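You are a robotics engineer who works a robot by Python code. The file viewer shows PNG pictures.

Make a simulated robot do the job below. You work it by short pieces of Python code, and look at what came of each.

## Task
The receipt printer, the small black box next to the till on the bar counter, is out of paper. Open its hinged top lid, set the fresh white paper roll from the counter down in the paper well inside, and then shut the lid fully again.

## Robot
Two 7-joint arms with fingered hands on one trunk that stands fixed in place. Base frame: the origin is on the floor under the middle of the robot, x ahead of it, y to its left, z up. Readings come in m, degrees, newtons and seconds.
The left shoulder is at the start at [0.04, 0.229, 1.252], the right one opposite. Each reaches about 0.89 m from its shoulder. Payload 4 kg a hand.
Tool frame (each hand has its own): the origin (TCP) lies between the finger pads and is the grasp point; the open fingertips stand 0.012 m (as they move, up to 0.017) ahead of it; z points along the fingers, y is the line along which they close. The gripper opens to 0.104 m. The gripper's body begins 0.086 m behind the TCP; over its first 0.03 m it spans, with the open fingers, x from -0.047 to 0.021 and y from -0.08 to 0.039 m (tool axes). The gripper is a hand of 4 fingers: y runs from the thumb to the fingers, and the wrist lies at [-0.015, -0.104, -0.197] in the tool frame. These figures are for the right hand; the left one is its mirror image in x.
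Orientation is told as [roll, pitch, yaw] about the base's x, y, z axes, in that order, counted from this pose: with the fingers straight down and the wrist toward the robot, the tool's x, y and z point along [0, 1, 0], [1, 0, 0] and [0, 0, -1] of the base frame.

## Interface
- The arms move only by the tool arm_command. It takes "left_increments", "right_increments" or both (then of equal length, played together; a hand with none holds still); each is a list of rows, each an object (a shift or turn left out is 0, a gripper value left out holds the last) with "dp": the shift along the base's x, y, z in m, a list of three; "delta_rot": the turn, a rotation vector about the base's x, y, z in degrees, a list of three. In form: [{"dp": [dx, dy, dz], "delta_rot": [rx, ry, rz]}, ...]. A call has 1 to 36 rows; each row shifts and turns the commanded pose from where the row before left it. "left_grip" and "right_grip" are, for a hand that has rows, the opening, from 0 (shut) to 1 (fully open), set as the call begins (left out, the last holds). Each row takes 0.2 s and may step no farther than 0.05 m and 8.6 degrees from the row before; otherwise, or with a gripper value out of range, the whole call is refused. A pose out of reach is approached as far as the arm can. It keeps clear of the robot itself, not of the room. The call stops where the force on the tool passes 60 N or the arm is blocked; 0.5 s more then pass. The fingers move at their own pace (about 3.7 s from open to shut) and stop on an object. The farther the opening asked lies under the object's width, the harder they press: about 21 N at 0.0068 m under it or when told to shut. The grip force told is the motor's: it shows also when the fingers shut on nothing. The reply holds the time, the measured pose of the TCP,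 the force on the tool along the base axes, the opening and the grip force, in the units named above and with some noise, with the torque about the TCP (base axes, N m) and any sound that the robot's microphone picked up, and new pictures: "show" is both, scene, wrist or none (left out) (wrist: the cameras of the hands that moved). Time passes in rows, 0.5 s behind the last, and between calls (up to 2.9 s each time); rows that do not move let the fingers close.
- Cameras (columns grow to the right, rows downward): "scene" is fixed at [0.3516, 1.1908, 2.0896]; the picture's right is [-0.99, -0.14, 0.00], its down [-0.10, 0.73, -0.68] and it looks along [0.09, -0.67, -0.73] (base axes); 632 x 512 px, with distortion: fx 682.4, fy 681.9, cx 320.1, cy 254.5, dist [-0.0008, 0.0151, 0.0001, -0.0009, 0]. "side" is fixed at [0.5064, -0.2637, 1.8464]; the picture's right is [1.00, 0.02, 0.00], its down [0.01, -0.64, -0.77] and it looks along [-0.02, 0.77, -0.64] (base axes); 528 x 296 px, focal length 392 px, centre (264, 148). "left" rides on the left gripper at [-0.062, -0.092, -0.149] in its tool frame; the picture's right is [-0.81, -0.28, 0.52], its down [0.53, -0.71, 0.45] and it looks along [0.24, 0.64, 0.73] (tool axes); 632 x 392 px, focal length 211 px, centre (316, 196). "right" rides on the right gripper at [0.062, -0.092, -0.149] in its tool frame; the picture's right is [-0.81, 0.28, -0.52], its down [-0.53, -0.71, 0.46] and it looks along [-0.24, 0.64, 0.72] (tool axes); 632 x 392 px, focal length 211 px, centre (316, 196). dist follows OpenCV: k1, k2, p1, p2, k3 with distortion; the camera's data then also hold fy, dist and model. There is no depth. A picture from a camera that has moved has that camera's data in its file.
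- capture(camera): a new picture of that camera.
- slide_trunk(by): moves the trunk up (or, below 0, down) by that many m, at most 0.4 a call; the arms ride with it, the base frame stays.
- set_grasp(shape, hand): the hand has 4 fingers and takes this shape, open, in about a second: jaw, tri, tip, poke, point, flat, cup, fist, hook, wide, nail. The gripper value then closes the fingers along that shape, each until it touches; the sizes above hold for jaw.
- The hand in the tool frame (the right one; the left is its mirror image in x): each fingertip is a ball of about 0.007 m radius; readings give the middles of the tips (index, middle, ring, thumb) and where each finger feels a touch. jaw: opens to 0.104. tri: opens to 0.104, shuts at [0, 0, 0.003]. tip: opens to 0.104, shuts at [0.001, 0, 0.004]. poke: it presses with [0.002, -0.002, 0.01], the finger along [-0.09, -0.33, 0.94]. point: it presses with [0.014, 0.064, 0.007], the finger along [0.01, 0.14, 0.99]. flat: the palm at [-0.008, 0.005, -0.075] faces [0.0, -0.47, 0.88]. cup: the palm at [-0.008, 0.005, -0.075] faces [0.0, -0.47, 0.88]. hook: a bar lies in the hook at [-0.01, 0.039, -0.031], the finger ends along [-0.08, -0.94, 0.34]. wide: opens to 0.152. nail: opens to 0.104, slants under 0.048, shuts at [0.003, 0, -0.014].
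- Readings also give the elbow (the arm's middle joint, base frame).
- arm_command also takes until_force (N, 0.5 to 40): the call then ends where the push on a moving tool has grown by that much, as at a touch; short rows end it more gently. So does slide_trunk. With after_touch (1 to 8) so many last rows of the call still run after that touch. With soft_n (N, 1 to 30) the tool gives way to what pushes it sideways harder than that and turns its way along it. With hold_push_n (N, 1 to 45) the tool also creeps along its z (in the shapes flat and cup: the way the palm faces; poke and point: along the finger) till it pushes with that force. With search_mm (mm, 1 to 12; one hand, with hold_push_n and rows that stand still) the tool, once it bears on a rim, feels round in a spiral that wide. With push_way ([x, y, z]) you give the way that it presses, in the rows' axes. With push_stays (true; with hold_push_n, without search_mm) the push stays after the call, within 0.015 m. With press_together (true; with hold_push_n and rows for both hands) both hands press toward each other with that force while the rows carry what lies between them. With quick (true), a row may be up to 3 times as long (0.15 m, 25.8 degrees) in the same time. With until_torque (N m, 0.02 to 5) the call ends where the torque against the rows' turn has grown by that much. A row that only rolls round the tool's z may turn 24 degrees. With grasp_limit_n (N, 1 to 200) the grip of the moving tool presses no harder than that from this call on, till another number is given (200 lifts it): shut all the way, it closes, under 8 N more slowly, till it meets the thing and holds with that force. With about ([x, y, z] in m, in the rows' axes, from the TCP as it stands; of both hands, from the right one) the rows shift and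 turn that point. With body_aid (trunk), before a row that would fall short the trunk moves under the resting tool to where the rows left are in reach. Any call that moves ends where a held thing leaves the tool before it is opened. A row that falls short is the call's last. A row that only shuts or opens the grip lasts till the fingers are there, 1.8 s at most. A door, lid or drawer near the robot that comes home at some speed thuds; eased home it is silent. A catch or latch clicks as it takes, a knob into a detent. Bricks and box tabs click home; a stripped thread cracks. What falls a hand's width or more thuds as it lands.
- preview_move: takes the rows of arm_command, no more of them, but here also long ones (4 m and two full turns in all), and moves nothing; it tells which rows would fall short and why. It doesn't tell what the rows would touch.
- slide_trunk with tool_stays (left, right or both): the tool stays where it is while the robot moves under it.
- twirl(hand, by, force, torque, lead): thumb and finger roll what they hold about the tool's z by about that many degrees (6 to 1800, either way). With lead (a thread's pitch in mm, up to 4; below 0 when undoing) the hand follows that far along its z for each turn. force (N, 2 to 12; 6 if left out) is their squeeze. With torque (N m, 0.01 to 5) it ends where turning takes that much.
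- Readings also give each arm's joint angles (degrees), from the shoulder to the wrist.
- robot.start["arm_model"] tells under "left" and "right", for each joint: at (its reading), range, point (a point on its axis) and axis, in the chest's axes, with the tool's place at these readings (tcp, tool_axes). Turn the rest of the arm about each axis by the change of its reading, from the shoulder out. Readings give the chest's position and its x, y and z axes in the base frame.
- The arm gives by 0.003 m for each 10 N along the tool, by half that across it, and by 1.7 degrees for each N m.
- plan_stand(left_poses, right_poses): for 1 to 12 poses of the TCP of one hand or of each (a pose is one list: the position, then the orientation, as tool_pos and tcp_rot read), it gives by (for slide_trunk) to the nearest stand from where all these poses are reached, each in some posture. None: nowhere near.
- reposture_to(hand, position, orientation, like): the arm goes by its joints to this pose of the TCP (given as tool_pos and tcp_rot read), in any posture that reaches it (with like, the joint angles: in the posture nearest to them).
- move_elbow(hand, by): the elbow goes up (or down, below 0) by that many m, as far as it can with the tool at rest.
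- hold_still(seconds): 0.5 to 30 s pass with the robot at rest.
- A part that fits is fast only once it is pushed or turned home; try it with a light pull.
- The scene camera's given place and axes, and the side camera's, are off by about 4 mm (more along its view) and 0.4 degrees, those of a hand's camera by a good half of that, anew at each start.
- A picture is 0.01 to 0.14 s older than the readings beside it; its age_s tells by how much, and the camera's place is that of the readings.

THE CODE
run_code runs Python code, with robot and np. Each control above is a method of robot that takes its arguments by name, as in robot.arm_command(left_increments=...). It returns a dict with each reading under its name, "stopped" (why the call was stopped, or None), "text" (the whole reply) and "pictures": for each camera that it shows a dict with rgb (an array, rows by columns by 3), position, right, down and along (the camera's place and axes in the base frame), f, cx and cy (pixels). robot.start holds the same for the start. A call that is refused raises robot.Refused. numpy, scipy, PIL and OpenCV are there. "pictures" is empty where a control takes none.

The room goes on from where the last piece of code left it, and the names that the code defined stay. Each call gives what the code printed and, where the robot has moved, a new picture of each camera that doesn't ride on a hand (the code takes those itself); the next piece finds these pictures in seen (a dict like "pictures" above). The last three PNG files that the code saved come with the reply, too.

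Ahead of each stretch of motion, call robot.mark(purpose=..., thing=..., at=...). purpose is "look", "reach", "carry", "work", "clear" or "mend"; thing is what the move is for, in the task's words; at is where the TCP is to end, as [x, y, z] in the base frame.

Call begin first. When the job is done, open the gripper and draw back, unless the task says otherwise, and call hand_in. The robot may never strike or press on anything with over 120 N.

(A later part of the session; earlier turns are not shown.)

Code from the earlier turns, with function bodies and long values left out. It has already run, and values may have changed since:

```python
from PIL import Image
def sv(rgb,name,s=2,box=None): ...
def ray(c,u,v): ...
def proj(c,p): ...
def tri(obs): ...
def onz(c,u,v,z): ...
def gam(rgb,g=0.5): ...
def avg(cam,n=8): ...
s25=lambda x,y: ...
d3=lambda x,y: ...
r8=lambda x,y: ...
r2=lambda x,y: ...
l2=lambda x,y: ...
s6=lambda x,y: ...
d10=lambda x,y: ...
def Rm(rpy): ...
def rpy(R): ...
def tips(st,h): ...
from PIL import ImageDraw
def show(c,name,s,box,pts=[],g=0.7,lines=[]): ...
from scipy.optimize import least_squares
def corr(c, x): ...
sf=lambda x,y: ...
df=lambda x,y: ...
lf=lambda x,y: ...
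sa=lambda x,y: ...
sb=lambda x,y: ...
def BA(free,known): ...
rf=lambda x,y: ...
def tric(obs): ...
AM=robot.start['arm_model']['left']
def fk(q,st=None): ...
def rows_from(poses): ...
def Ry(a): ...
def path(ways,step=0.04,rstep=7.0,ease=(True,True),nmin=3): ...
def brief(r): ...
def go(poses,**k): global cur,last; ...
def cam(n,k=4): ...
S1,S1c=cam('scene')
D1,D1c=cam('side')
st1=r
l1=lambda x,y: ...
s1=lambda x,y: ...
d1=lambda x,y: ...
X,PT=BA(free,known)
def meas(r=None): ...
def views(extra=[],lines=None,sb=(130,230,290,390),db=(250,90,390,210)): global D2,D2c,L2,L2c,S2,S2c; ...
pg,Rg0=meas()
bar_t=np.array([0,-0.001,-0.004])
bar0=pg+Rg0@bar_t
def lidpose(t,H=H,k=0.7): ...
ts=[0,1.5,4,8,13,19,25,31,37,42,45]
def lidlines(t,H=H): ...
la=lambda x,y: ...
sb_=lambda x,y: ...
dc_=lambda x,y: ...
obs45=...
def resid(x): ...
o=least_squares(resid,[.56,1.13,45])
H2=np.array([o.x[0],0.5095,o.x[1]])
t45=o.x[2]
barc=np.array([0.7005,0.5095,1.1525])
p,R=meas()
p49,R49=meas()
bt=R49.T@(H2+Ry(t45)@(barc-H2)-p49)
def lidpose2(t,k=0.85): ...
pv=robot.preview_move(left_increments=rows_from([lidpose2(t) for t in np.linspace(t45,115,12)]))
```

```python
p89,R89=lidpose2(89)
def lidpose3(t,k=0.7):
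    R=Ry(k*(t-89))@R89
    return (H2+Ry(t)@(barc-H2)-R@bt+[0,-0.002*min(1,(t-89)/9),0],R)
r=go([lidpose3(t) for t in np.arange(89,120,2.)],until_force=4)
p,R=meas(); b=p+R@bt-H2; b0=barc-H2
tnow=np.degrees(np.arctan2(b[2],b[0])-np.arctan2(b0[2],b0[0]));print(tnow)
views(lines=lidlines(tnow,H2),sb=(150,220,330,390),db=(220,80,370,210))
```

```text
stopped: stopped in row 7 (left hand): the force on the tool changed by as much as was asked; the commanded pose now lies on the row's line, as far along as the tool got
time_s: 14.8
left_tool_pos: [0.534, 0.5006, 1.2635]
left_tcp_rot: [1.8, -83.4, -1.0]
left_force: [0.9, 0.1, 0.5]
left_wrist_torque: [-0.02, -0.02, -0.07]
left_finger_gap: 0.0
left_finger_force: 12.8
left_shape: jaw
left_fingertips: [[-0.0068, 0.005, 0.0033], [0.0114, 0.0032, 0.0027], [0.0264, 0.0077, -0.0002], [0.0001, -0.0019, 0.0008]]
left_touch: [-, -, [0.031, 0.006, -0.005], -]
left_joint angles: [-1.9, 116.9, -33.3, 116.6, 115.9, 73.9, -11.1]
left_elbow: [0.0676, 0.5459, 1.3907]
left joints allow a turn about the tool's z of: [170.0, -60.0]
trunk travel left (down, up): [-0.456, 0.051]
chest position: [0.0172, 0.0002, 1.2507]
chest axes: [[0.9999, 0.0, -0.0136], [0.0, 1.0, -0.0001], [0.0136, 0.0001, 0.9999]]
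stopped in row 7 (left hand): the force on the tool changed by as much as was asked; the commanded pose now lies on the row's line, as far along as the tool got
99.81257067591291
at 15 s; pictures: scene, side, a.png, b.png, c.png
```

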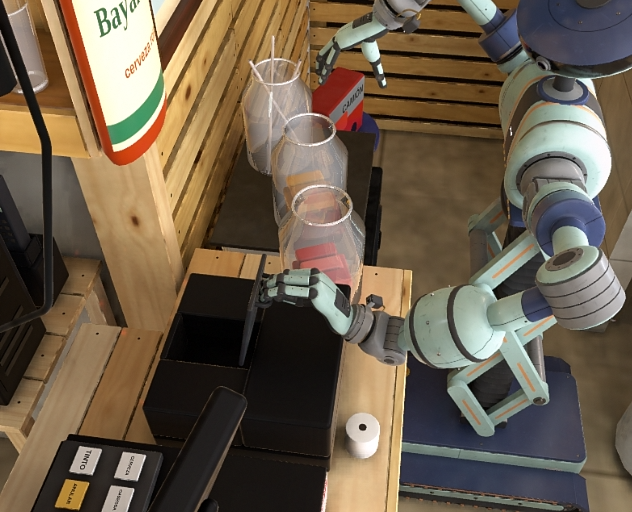

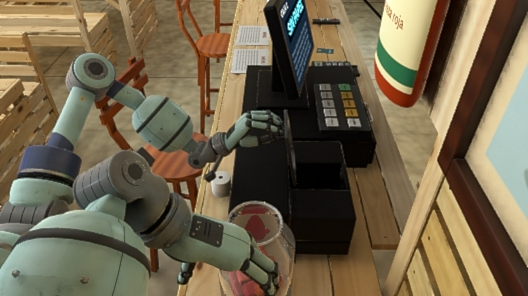

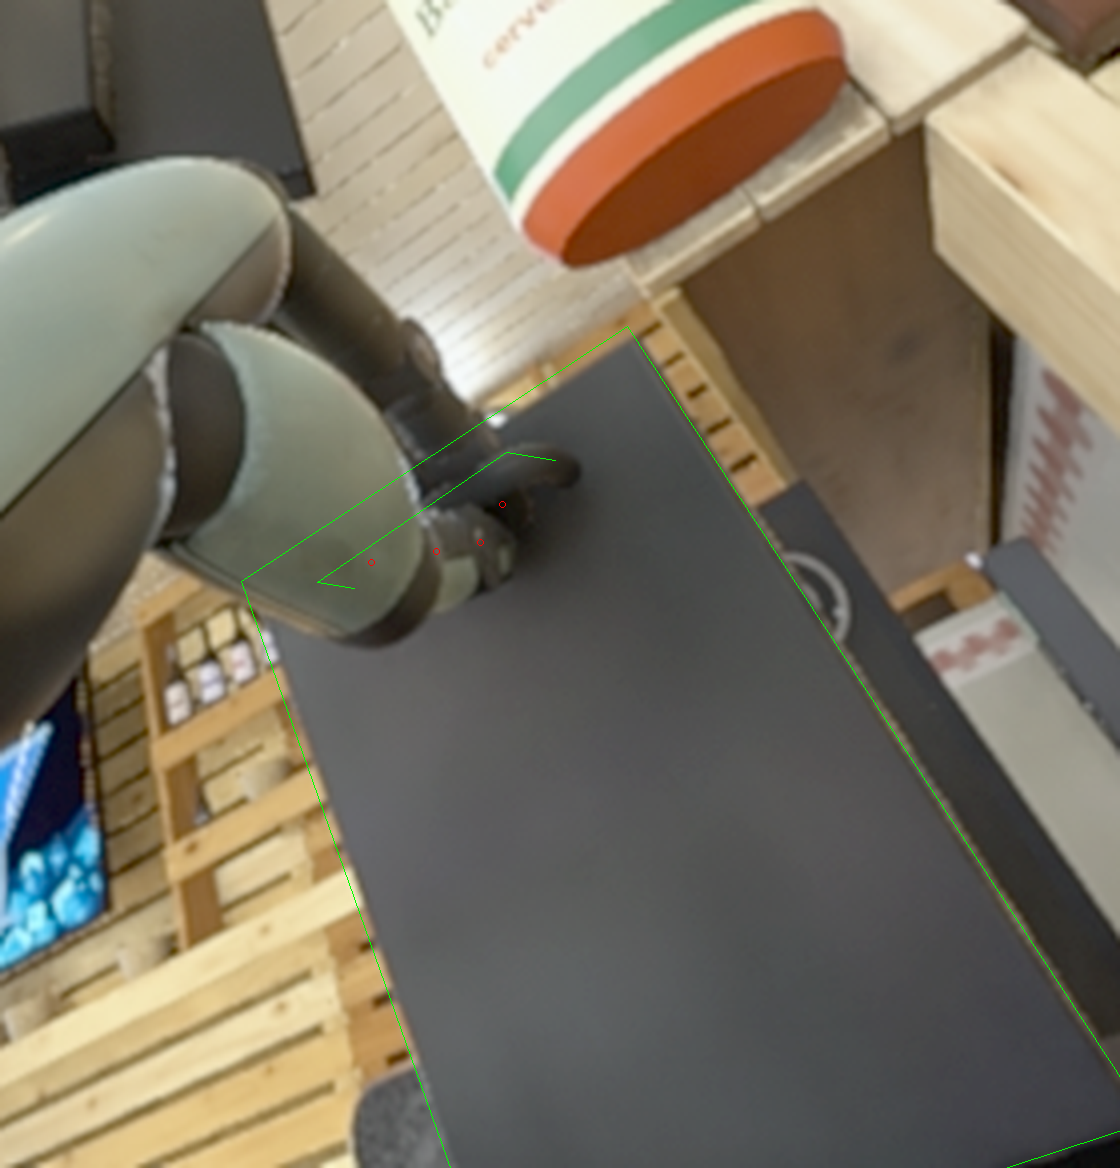

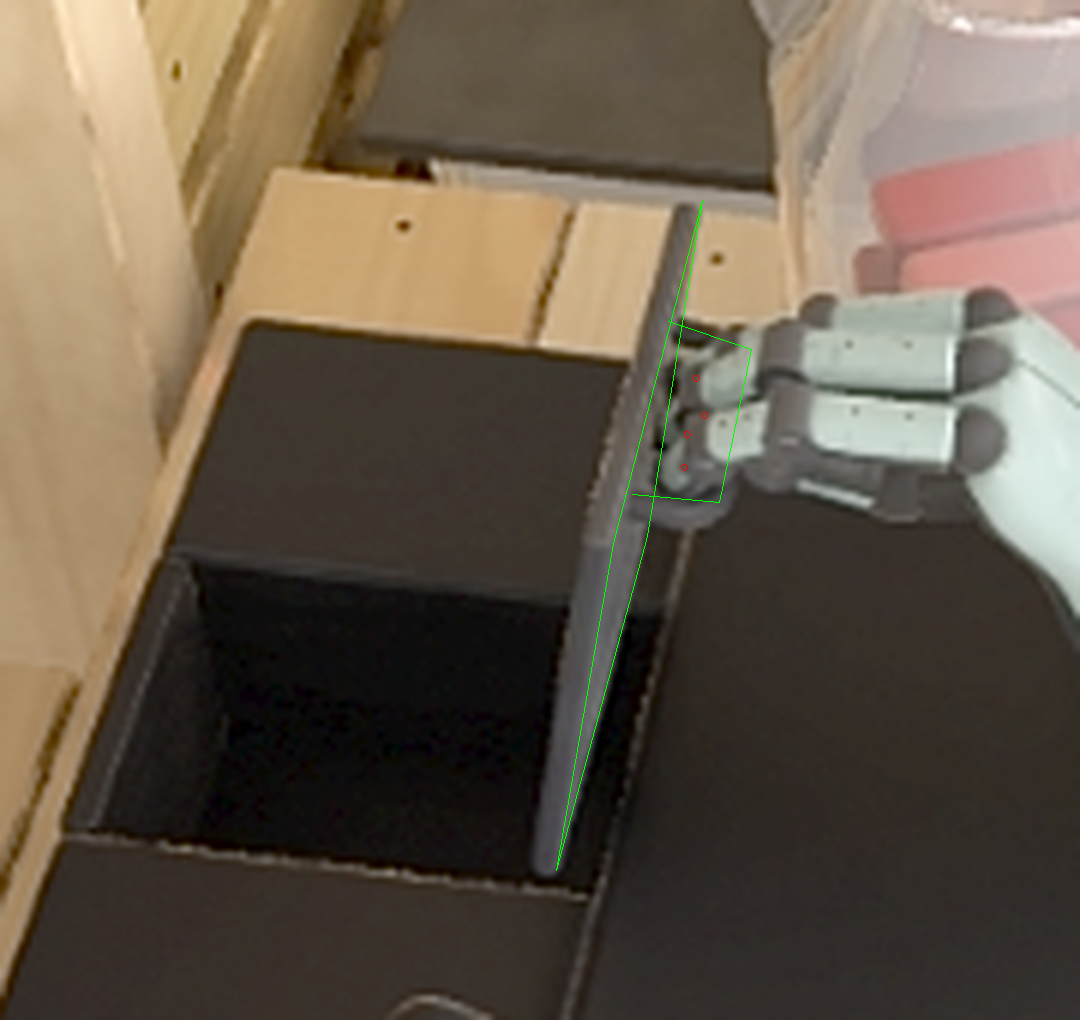

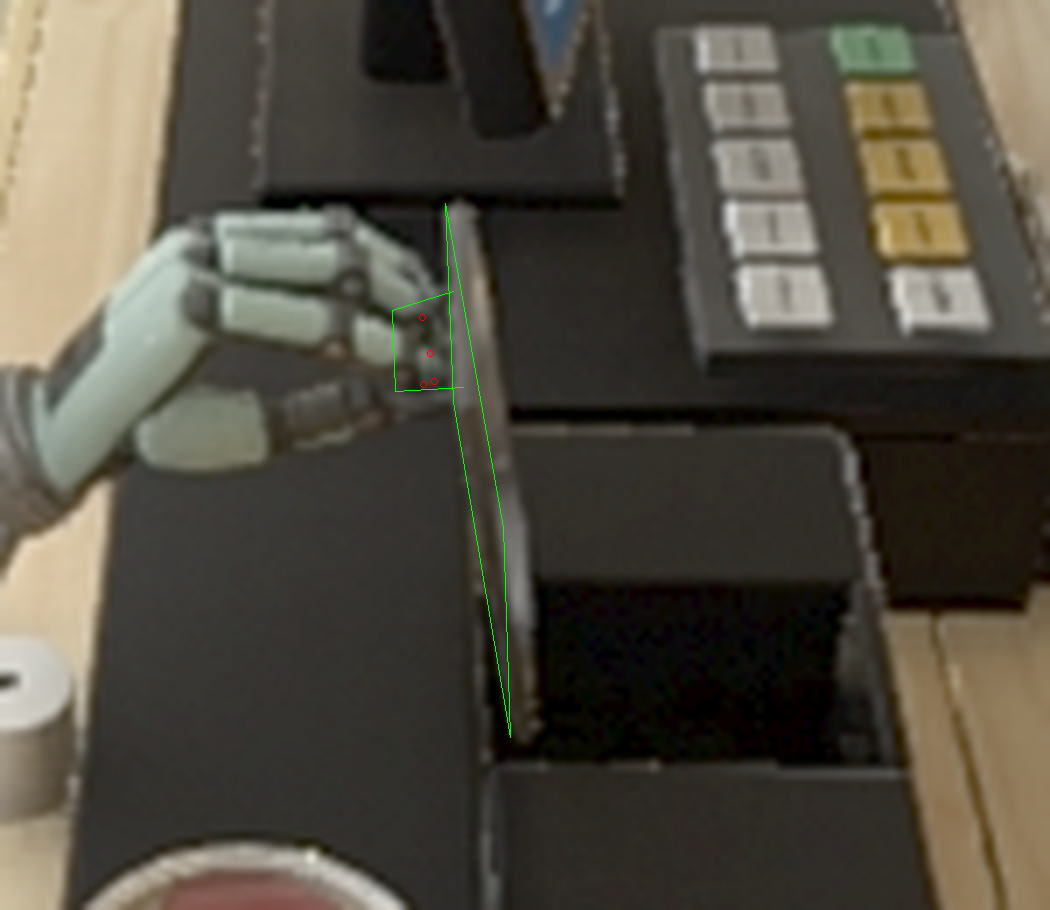

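```python
def avgf(cam,n=30):
    return np.mean([robot.capture(camera=cam)['pictures'][cam]['rgb'].astype(float) for i in range(n)],0)
Sf=avgf('scene');Df=avgf('side')
def stretch(a,hi=40): return (255*np.clip(a/hi,0,1)**0.7).astype(np.uint8)
sv(stretch(Sf,25),'a.png',10,(150,295,270,385))
sv(stretch(Df,25),'b.png',14,(280,145,360,205))
print([onz(S2c,150+x/6-.5,220+y/6-.5,1.119) for x,y in [(190,566),(90,835),(592,897),(665,612)]])
print([onz(D2c,220+x/7-.5,80+y/7-.5,1.119) for x,y in [(852,585),(890,768),(495,765),(540,580)]])
sv(gam(S2['rgb'],1.0),'c.png',14,(330,400,400,470))
```

```text
[array([0.7082, 0.4626, 1.119 ]), array([0.7095, 0.5609, 1.119 ]), array([0.5635, 0.562 , 1.119 ]), array([0.563 , 0.4602, 1.119 ])]
[array([0.71  , 0.5605, 1.119 ]), array([0.7105, 0.4589, 1.119 ]), array([0.5648, 0.4569, 1.119 ]), array([0.5861, 0.5604, 1.119 ])]
at 15 s; pictures: a.png, b.png, c.png
```

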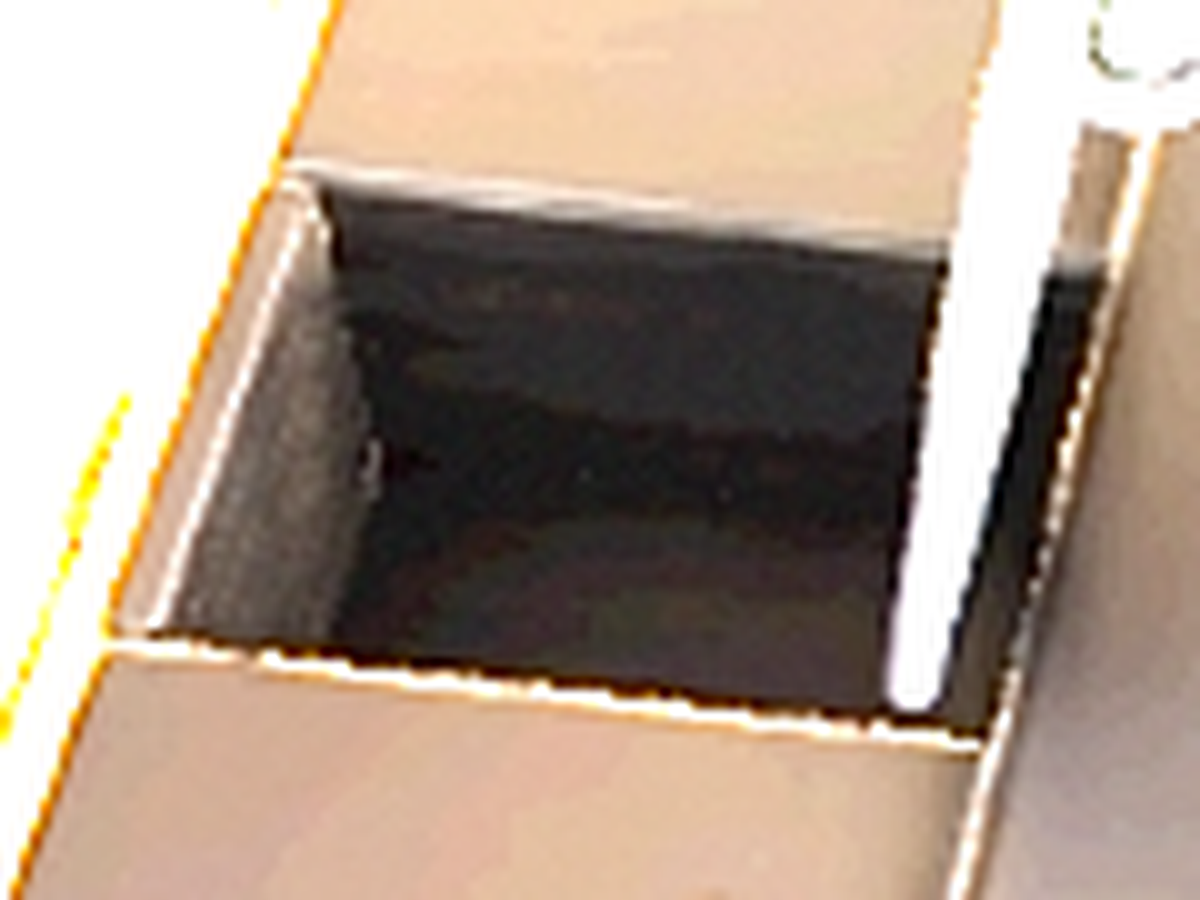

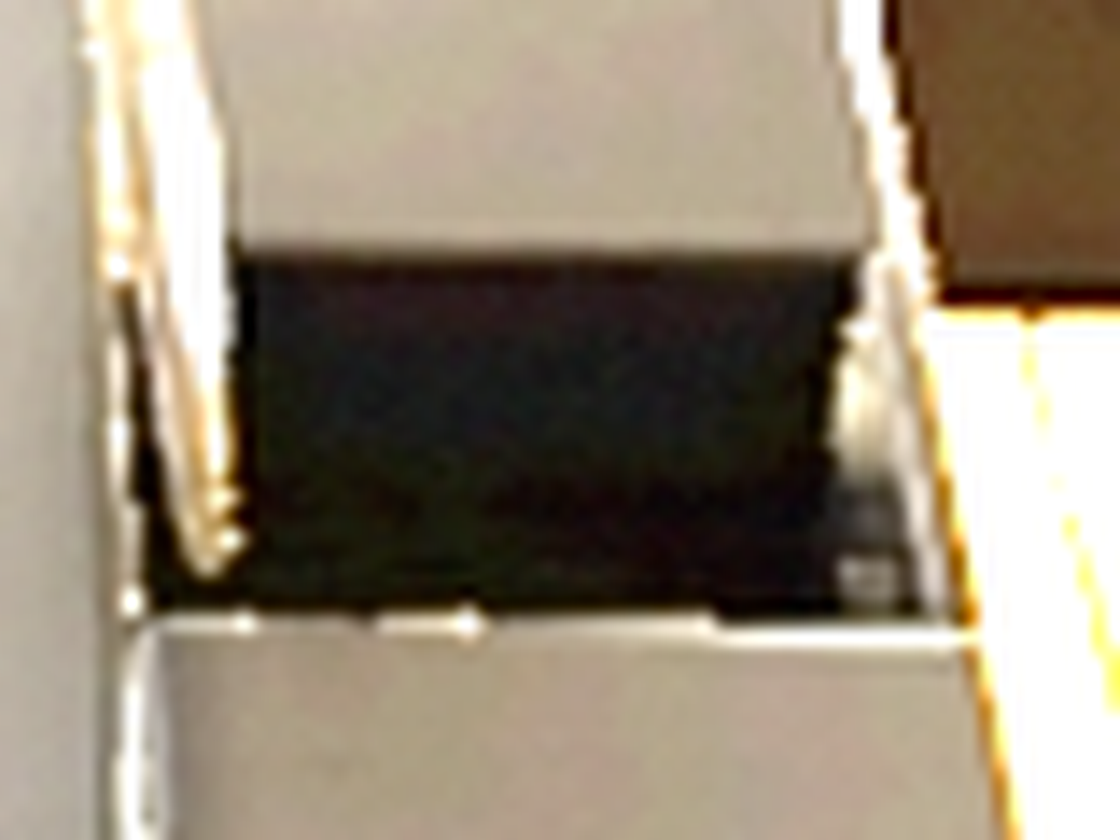

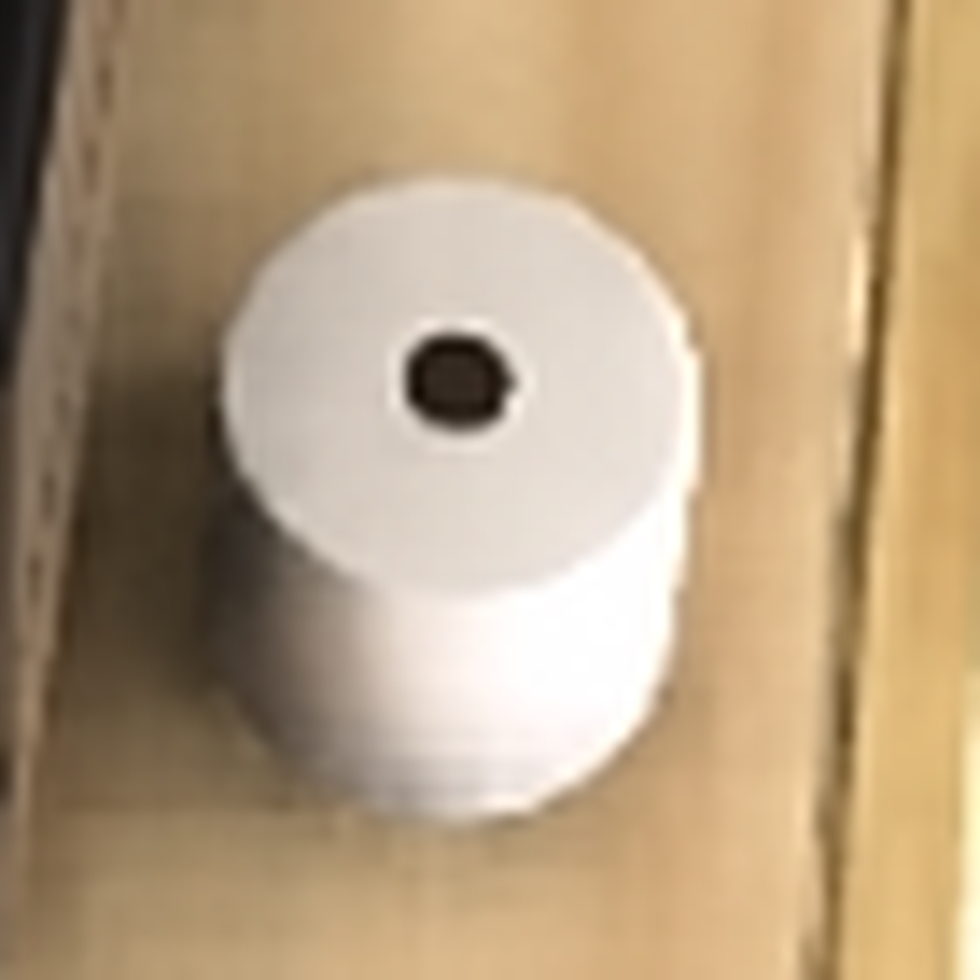

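```python
o_,d_=ray(S2c,150+37.5-.5,295+48-.5);print('floor corner',o_+d_*(0.4605-o_[1])/d_[1])
p100,R100=meas();t100=tnow
def lidpose4(t,k=0.7):
    R=Ry(k*(t-t100))@R100
    return (H2+Ry(t-t100)@(p100+R100@bt-H2)-R@bt,R)
r=go([lidpose4(t) for t in np.arange(t100,125,2.)],until_force=4)
p,R=meas(); b=p+R@bt-H2
tnow=np.degrees(np.arctan2(b[2],b[0])-np.arctan2(b0[2],b0[0]));print(tnow)
views(lines=lidlines(tnow,H2),sb=(150,220,330,390),db=(220,80,370,210))
```

```text
floor corner [0.71140522 0.4605     1.02774324]
stopped: stopped in row 2 (left hand): the force on the tool changed by as much as was asked; the commanded pose now lies on the row's line, as far along as the tool got
time_s: 15.7
left_tool_pos: [0.5339, 0.5006, 1.2636]
left_tcp_rot: [0.7, -85.0, -0.3]
left_force: [0.5, -2.8, 0.4]
left_wrist_torque: [0.02, 0.05, -0.01]
left_finger_gap: 0.0
left_finger_force: 13.5
left_shape: jaw
left_fingertips: [[-0.0063, 0.0048, 0.0038], [0.0114, 0.0032, 0.0027], [0.0264, 0.0077, -0.0002], [0.0001, -0.0019, 0.0008]]
left_touch: [[-0.0071, 0.0072, -0.0095], -, [0.031, 0.0056, -0.0035], -]
left_joint angles: [-2.1, 115.5, -32.8, 116.0, 114.8, 75.0, -11.5]
left_elbow: [0.0705, 0.5495, 1.383]
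left joints allow a turn about the tool's z of: [170.0, -60.0]
trunk travel left (down, up): [-0.456, 0.051]
chest position: [0.0176, 0.0001, 1.2507]
chest axes: [[0.9999, 0.0, -0.014], [0.0, 1.0, 0.0], [0.014, 0.0, 0.9999]]
stopped in row 2 (left hand): the force on the tool changed by as much as was asked; the commanded pose now lies on the row's line, as far along as the tool got
99.92764102960501
at 16 s; pictures: scene, side, a.png, b.png, c.png
```

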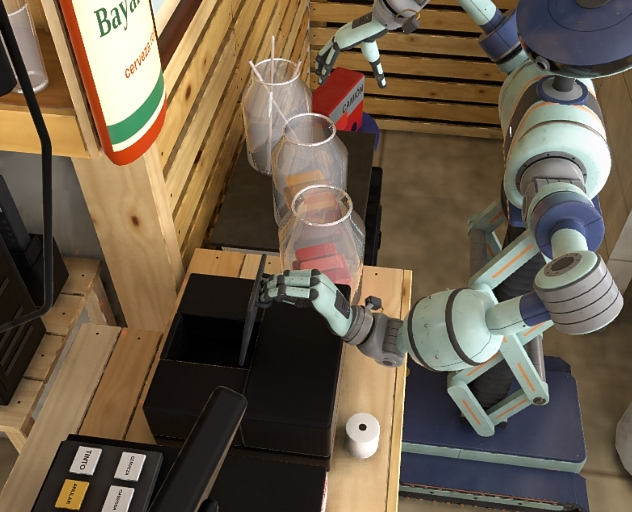

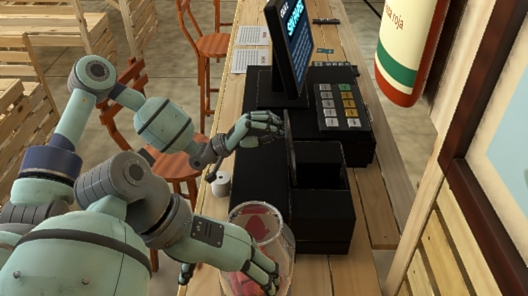

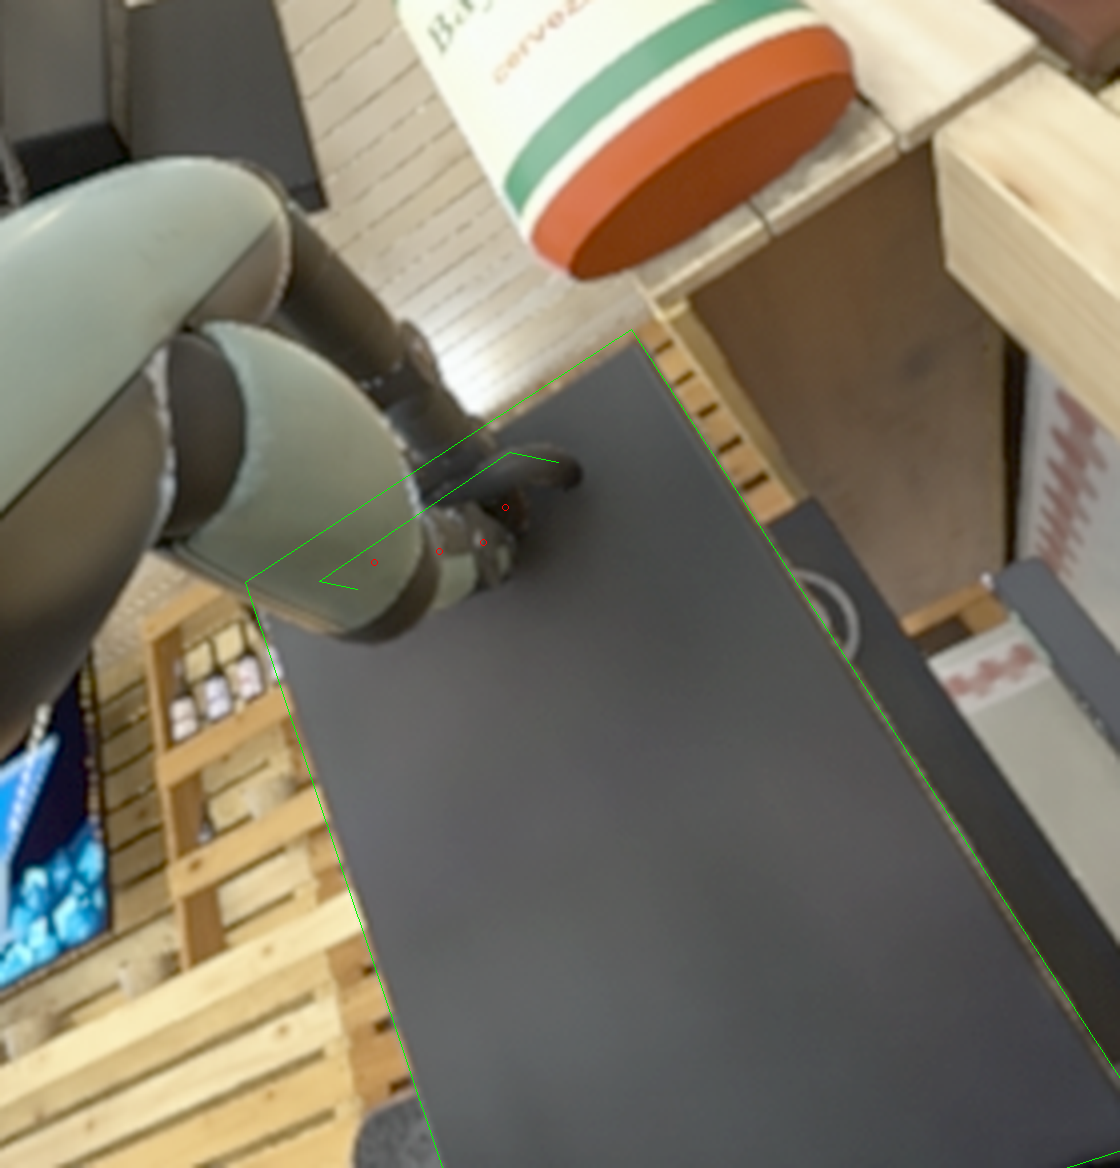

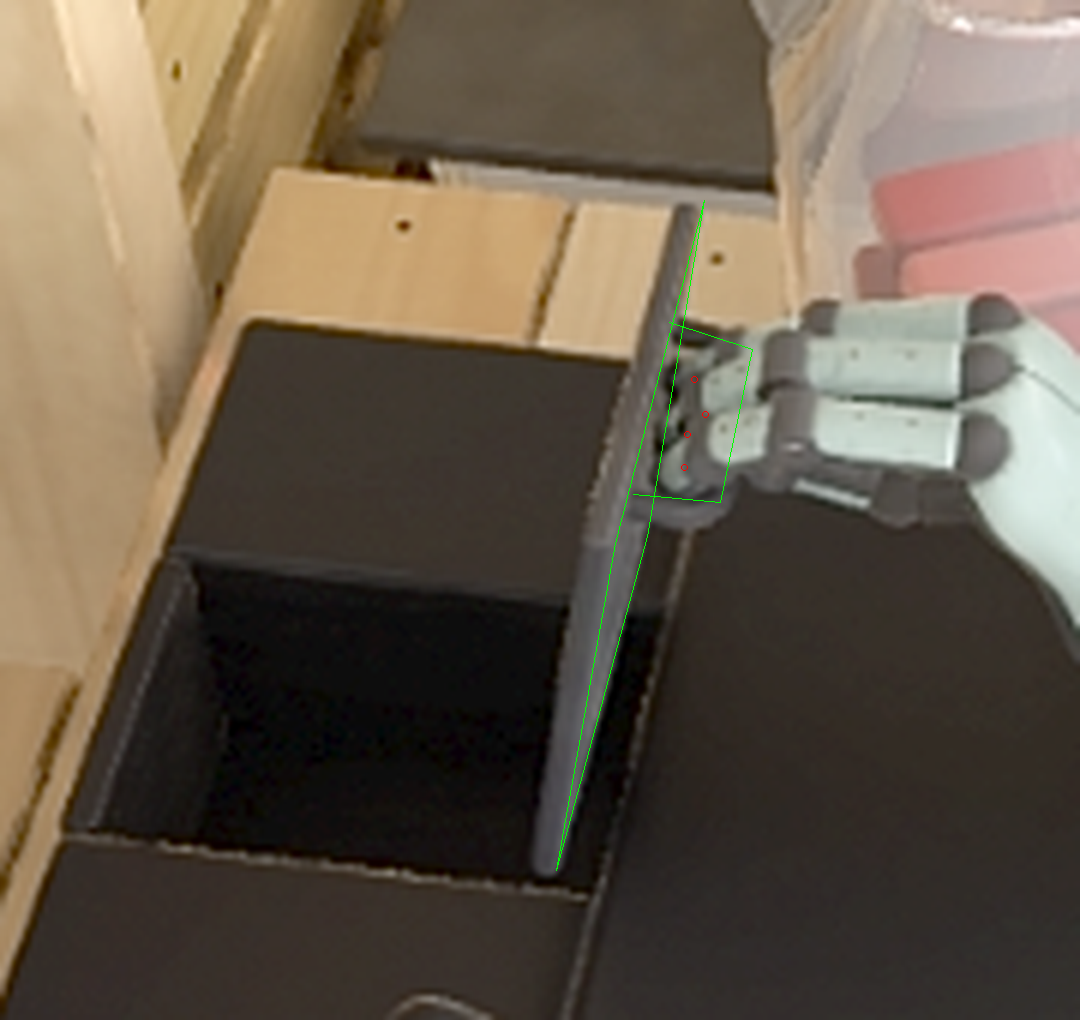

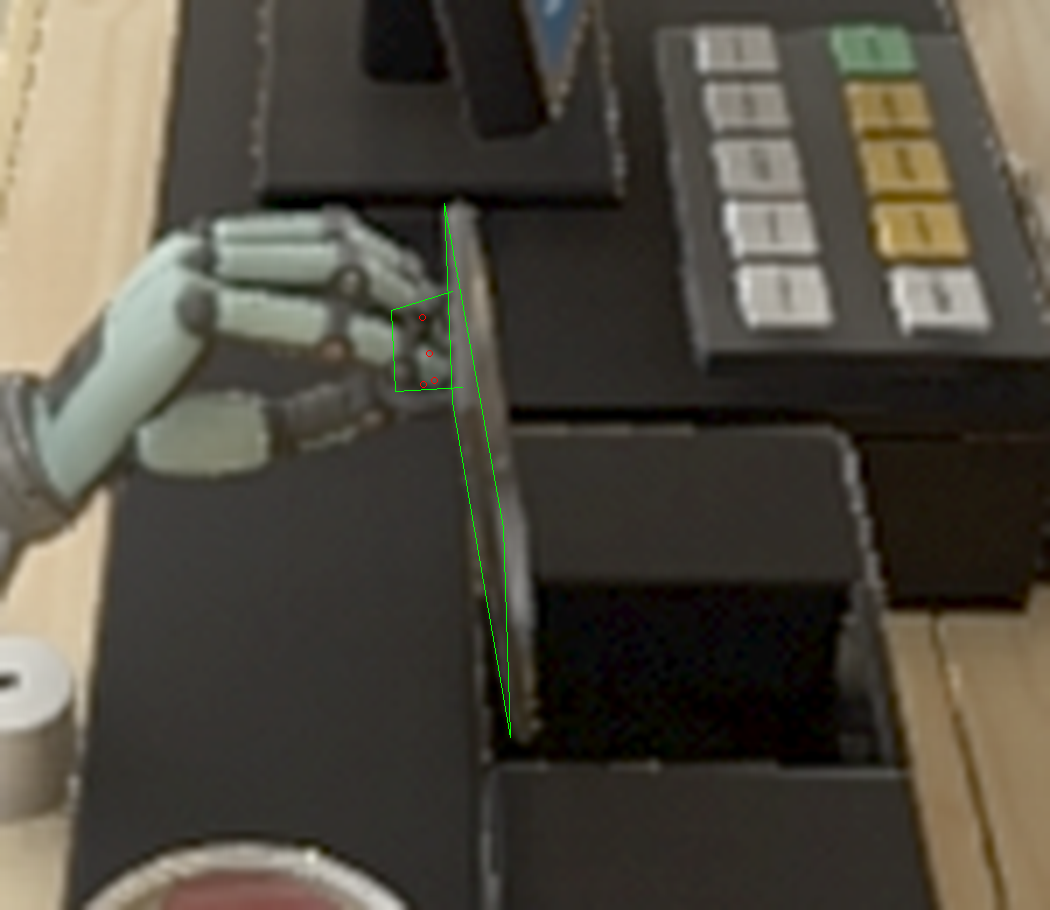

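```python
st3=last;S3,D3=S2,D2
def intool(c,u,v,st,x):
    o,d=ray(corr(c,X[c['name']]),u,v);p,R=meas(st);o=R.T@(o-p);d=R.T@d
    return (o+d*(x-o[0])/d[0]).round(3)
def tt(obs,st):
    p,R=meas(st);q,e=tric(obs);return (R.T@(q-p)).round(3),e
print('gap41 ring',[intool(*s1(*a),st1,x) for a,x in [((185,260),.035),((108,350),.033),((145,425),.03),((204,446),.027)]])
print('gap41 index',[intool(*d1(*a),st1,x) for a,x in [((665,305),-.01),((718,425),-.008),((688,495),-.007),((645,540),-.006)]])
print('gap41 middle',[intool(*d1(*a),st1,x) for a,x in [((675,270),.012),((742,385),.011)]])
print('gap41 thumb',[tt([s1(*a),d1(*b)],st1) for a,b in [((525,290),(405,410)),((485,390),(425,505)),((466,418),(440,544))]])
print('gap104 ring',[intool(*sf(*a),robot.start,x) for a,x in [((655,765),.035),((540,885),.033),((508,958),.03),((505,987),.027)]])
print('gap104 middle',[intool(*sf(*a),robot.start,x) for a,x in [((638,710),.012),((505,828),.011)]])
print('gap104 index',[intool(*df(*a),robot.start,x) for a,x in [((400,108),-.008),((436,168),-.007),((460,187),-.006)]],intool(*df(466,62),robot.start,.011))
print('gap104 thumb',[tt([sf(*a),df(*b)],robot.start) for a,b in [((945,810),(132,55)),((965,915),(112,140)),((980,966),(112,172))]])
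show(corr(S1,X['scene']),'a.png',4,(130,170,520,340),[],0.8)
show(corr(D1,X['side']),'b.png',5,(100,40,390,180),[],0.8)
show(corr(D3,X['side']),'c.png',7,(110,70,310,200),[],0.8)
for st in (robot.start,st1,st3):
    a,t,R=fk(st['left_joint angles'],st);print((t-st['left_tool_pos']).round(4),(a[3]-st['left_elbow']).round(4),rpy(R).round(1),st['left_tcp_rot'])
```

```text
gap41 ring [array([ 0.035,  0.029, -0.08 ]), array([ 0.033,  0.048, -0.037]), array([ 0.03 ,  0.041, -0.007]), array([0.027, 0.028, 0.001])]
gap41 index [array([-0.01 ,  0.033, -0.08 ]), array([-0.008,  0.047, -0.035]), array([-0.007,  0.039, -0.01 ]), array([-0.006,  0.027,  0.006])]
gap41 middle [array([ 0.012,  0.039, -0.074]), array([ 0.011,  0.057, -0.032])]
gap41 thumb [(array([-0.002, -0.038, -0.047]), [0.0019, 0.0019]), (array([ 0.002, -0.033, -0.01 ]), [0.0001, 0.0001]), (array([ 0.   , -0.029,  0.004]), [0.0007, 0.0007])]
gap104 ring [array([ 0.035,  0.029, -0.081]), array([ 0.033,  0.054, -0.038]), array([ 0.03 ,  0.06 , -0.011]), array([0.027, 0.06 , 0.002])]
gap104 middle [array([ 0.012,  0.034, -0.078]), array([ 0.011,  0.064, -0.037])]
gap104 index [array([-0.008,  0.042, -0.031]), array([-0.007,  0.051, -0.007]), array([-0.006,  0.058,  0.001])] [ 0.011  0.061 -0.037]
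gap104 thumb [(array([-0.001, -0.044, -0.045]), [0.0001, 0.0001]), (array([-0.002, -0.055, -0.012]), [0.0016, 0.0016]), (array([ 0.001, -0.06 ,  0.003]), [0.0005, 0.0005])]
[-0.0203 -0.0008  0.0029] [-0.0028  0.001   0.0019] [ 0.1 -0.7 -0. ] [0.1, 0.0, -0.1]
[-0.0171 -0.0024  0.007 ] [-0.0006  0.0003 -0.0012] [ -0.2 -10.4   0.1] [-0.3, -9.8, 0.1]
[-0.0157  0.0017  0.0074] [ 0.0011 -0.0025  0.0004] [  1.7 -85.8  -1.3] [0.7, -85.0, -0.3]
at 16 s; pictures: a.png, b.png, c.png
```

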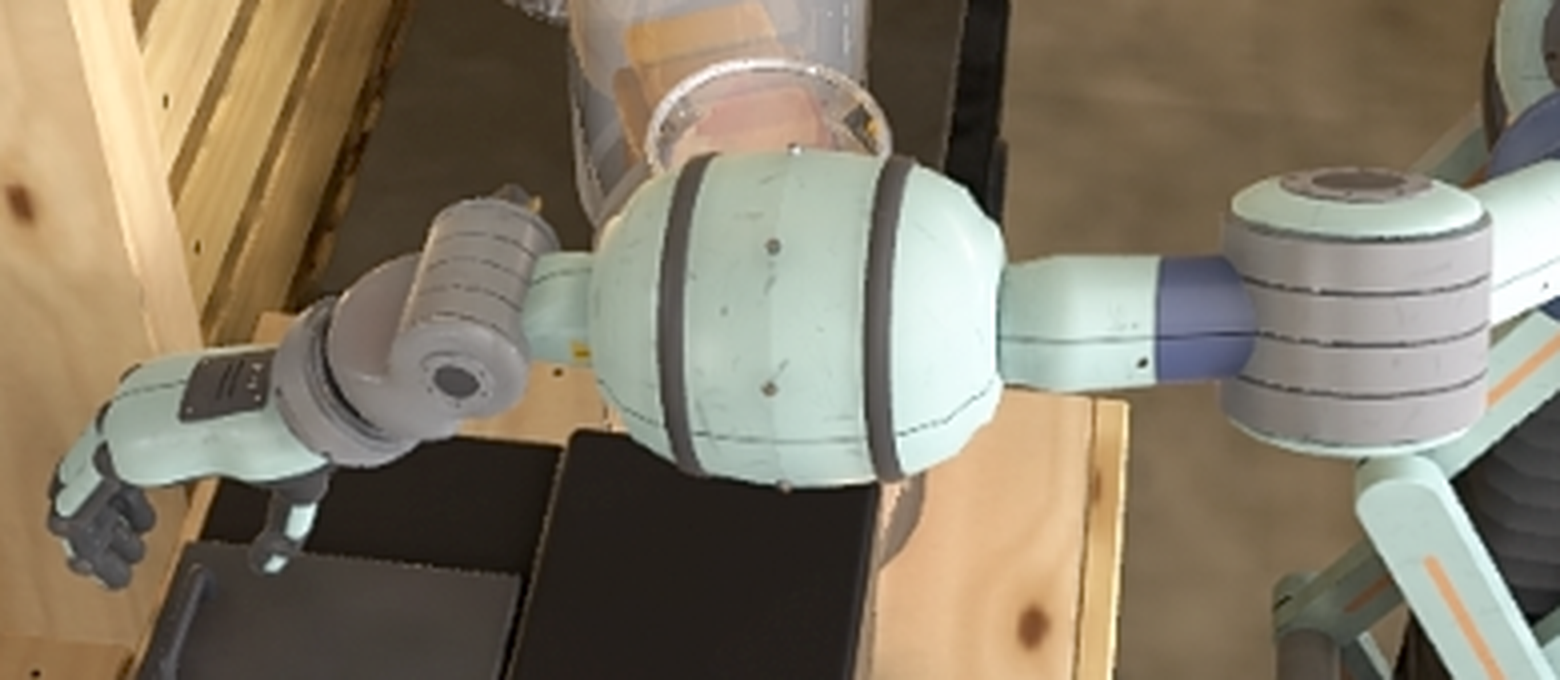

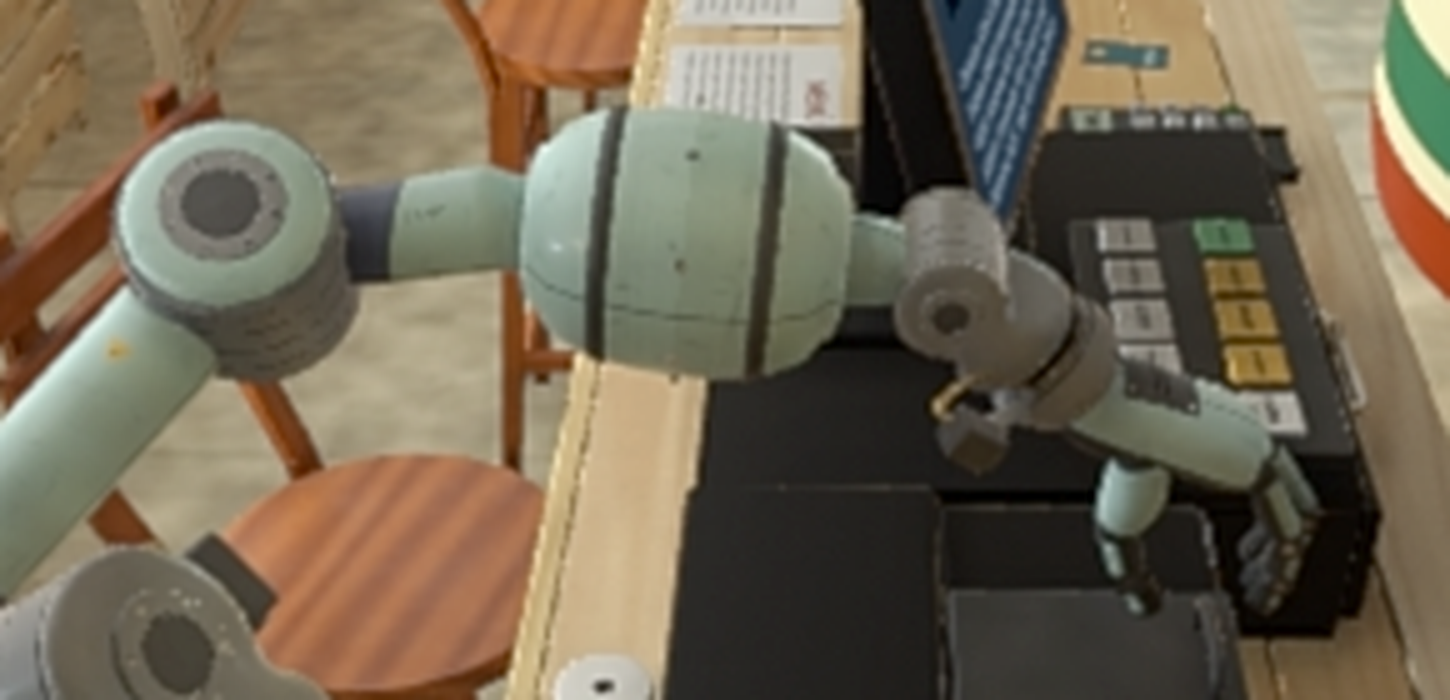

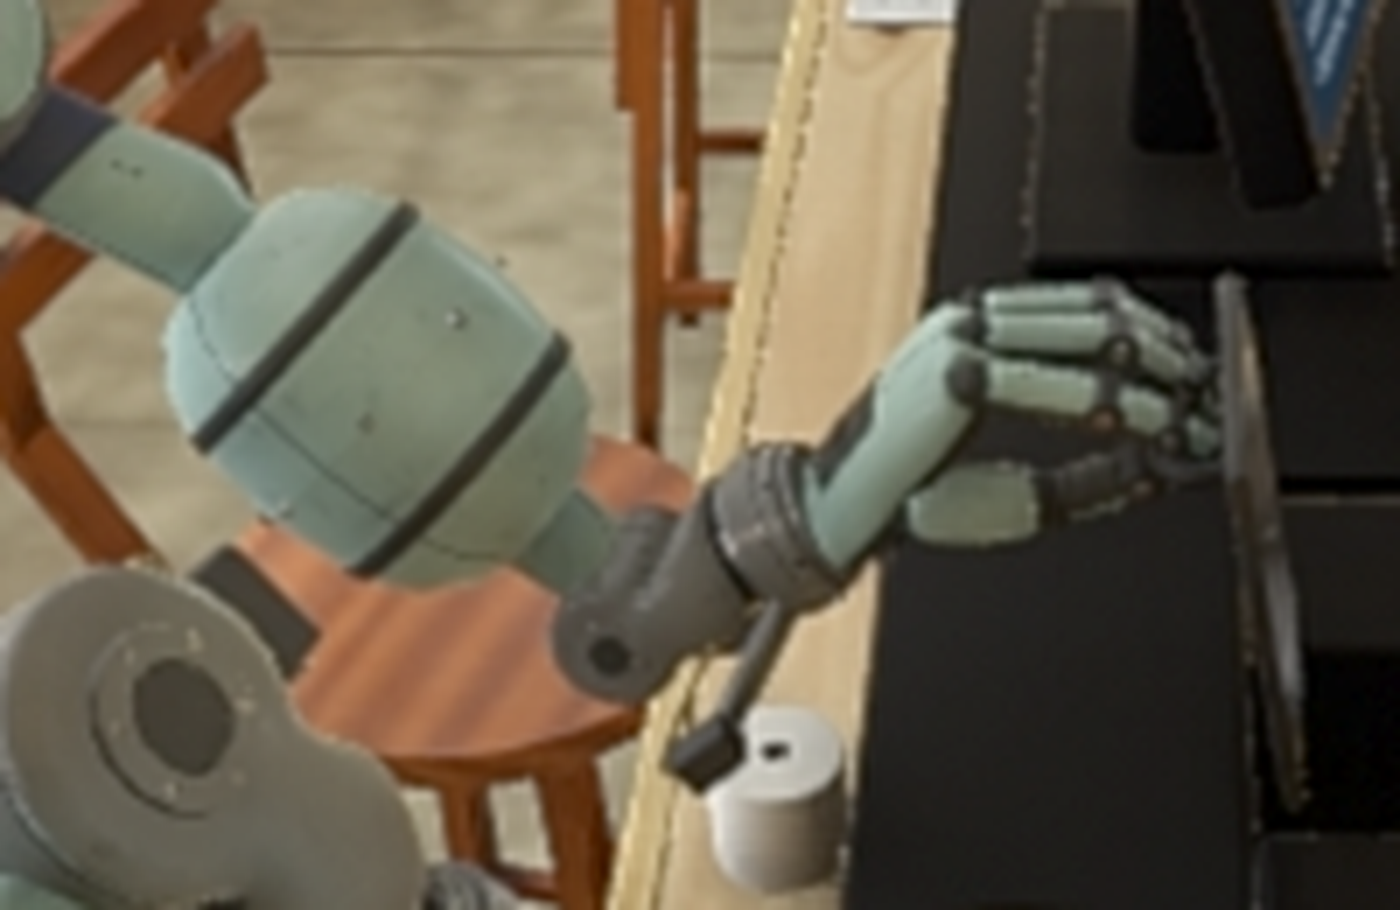

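```python
AP=np.array(AM['point'],float);AX=np.array(AM['axis'],float);AX/=np.linalg.norm(AX,axis=1)[:,None]
Q0=np.array(AM['at']);RG=np.array(AM['range'])
TA0=np.array(AM['tool_axes']).T;U,_,V=np.linalg.svd(TA0);TA0=U@V
def rod(a,t):
    K=np.array([[0,-a[2],a[1]],[a[2],0,-a[0]],[-a[1],a[0],0]]);return np.eye(3)+np.sin(t)*K+(1-np.cos(t))*K@K
CH_R=rod([0,1,0],0.0262);CH_p=np.array([0.0325,-0.001,1.249])
def FK(q,dz=0):
    R=CH_R.copy();t=CH_p+[0,0,dz];Pj=[];Aj=[];Rl=[]
    for i in range(7):
        Pj.append(R@AP[i]+t);Aj.append(R@AX[i])
        Ri=rod(AX[i],np.radians(q[i]-Q0[i]));t=t+R@(AP[i]-Ri@AP[i]);R=R@Ri;Rl.append(R)
    return np.array(Pj),np.array(Aj),R@np.array(AM['tcp'])+t,R@TA0
for st in (robot.start,st1,st3):
    a,ax,t,R=FK(st['left_joint angles']);print((t-st['left_tool_pos']).round(4),rpy(R).round(1))
def seg(a,b,ra,rb,n):
    return [list(np.array(a)+(np.array(b)-np.array(a))*s)+[ra+(rb-ra)*s] for s in np.linspace(0,1,n)]
from functools import lru_cache
@lru_cache(None)
def handS(gap):
    w=(gap-.041)/(.104-.041);I=lambda a,b:np.array(a)*(1-w)+np.array(b)*w
    S_=[];lab=[]
    F={'index':[I([-.01,.030,-.079],[-.01,.030,-.079]),I([-.008,.047,-.035],[-.008,.048,-.034]),I([-.007,.039,-.009],[-.007,.055,-.008]),I([-.006,.0278,.004],[-.006,.058,.003])],
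       'middle':[I([.012,.034,-.078],[.012,.034,-.078]),I([.011,.055,-.034],[.011,.063,-.037]),I([.011,.041,-.008],[.011,.065,-.01]),I([.011,.0275,.004],[.011,.059,.004])],
       'ring':[I([.035,.029,-.08],[.035,.029,-.08]),I([.033,.048,-.037],[.033,.054,-.038]),I([.03,.041,-.008],[.03,.06,-.011]),I([.027,.028,.0005],[.028,.06,0])]}
    for k,J in F.items():
        s=seg(J[0],J[1],.011,.009,5)+seg(J[1],J[2],.009,.008,4)[1:]+seg(J[2],J[3],.008,.007,3)[1:];S_+=s;lab+=[k]*len(s)
    J=[np.array([-.002,-.034,-.092]),I([-.002,-.038,-.05],[-.001,-.044,-.048]),I([0,-.035,-.014],[0,-.055,-.013]),I([0,-.029,.003],[0,-.06,.002])]
    s=seg(J[0],J[1],.017,.014,4)+seg(J[1],J[2],.011,.009,5)[1:]+seg(J[2],J[3],.009,.008,3)[1:];S_+=s;lab+=['thumb']*len(s)
    for x in(-.007,.012,.031):
        s=seg([x,.022,-.088],[x,-.03,-.122],.016,.02,4);S_+=s;lab+=['palm']*len(s)
    W=np.array([.015,-.104,-.197]);a7=np.array([0,.602,.798]);e1=np.array([1.,0,0]);e2=np.cross(a7,e1)
    for d in(.064,.08):
        for th in np.arange(0,360,30):
            S_.append(list(W+a7*d+.025*(np.cos(np.radians(th))*e1+np.sin(np.radians(th))*e2))+[.012]);lab.append('flange')
    S_.append(list(W+a7*.04)+[.031]);lab.append('flange')
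    c=np.array([-.062,-.092,-.149])-.012*np.array([.24,.64,.73])
    S_.append(list(c)+[.021]);lab.append('cam')
    s=seg(c,W+a7*.07,.008,.008,5);S_+=s;lab+=['cam']*5
    return np.array(S_),lab
def armS(Pj,Aj):
    W=Pj[5];a5=Aj[4]*np.sign(Aj[4]@(Pj[3]-W))
    S_=seg(W-Aj[5]*.024,W+Aj[5]*.024,.029,.029,3)+seg(W+a5*.02,W+a5*.04,.023,.023,2)
    lab=['wrist']*5
    S_+=[list(W+a5*.085)+[.052],list(W+a5*.1)+[.058],list(W+a5*.115)+[.06],list(W+a5*.13)+[.058],list(W+a5*.145)+[.052]];lab+=['bulge']*5
    S_+=seg(W+a5*.2,Pj[3],.028,.028,4)+seg(Pj[3]-Aj[3]*.015,Pj[3]+Aj[3]*.015,.056,.056,2)+seg(Pj[3],Pj[1],.035,.05,6);lab+=['arm']*12
    return np.array(S_),lab
def allS(q,gap,dz=0,pose=None):
    Pj,Aj,t,R=FK(q,dz)
    if pose is not None: Pj=Pj+(pose[0]-t); t,R=pose
    h,l=handS(gap);h=np.c_[h[:,:3]@R.T+t,h[:,3]];a,l2_=armS(Pj,Aj)
    return np.vstack([h,a]),l+l2_,t,R
def showS(c,name,s,box,Sp,g=0.8,lines=[]):
    show(c,name,s,box,[],g,lines);im=Image.open(name);d=ImageDraw.Draw(im)
    for x,y,z,r in Sp:
        p=np.array([x,y,z]);u,v=(proj(c,p)+.5-np.array(box[:2]))*s;rr=r*c['f']/((p-c['position'])@c['along'])*s
        d.ellipse([u-rr,v-rr,u+rr,v+rr],outline='red')
    im.save(name)
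Sp=allS(st1['left_joint angles'],.041,pose=meas(st1))[0]
showS(corr(S1,X['scene']),'a.png',4,(130,170,520,340),Sp)
showS(corr(D1,X['side']),'b.png',5,(100,40,390,180),Sp)
showS(corr(D3,X['side']),'c.png',7,(110,70,310,200),allS(st3['left_joint angles'],0.,pose=meas(st3))[0])
```

```text
[-0.0015 -0.0004 -0.0016] [ 0.1  0.1 -0. ]
[-0.0009 -0.002  -0.0025] [-0.2 -9.7  0.1]
[-0.0006  0.0006 -0.0004] [  1.5 -85.1  -1.1]
at 16 s; pictures: a.png, b.png, c.png
```

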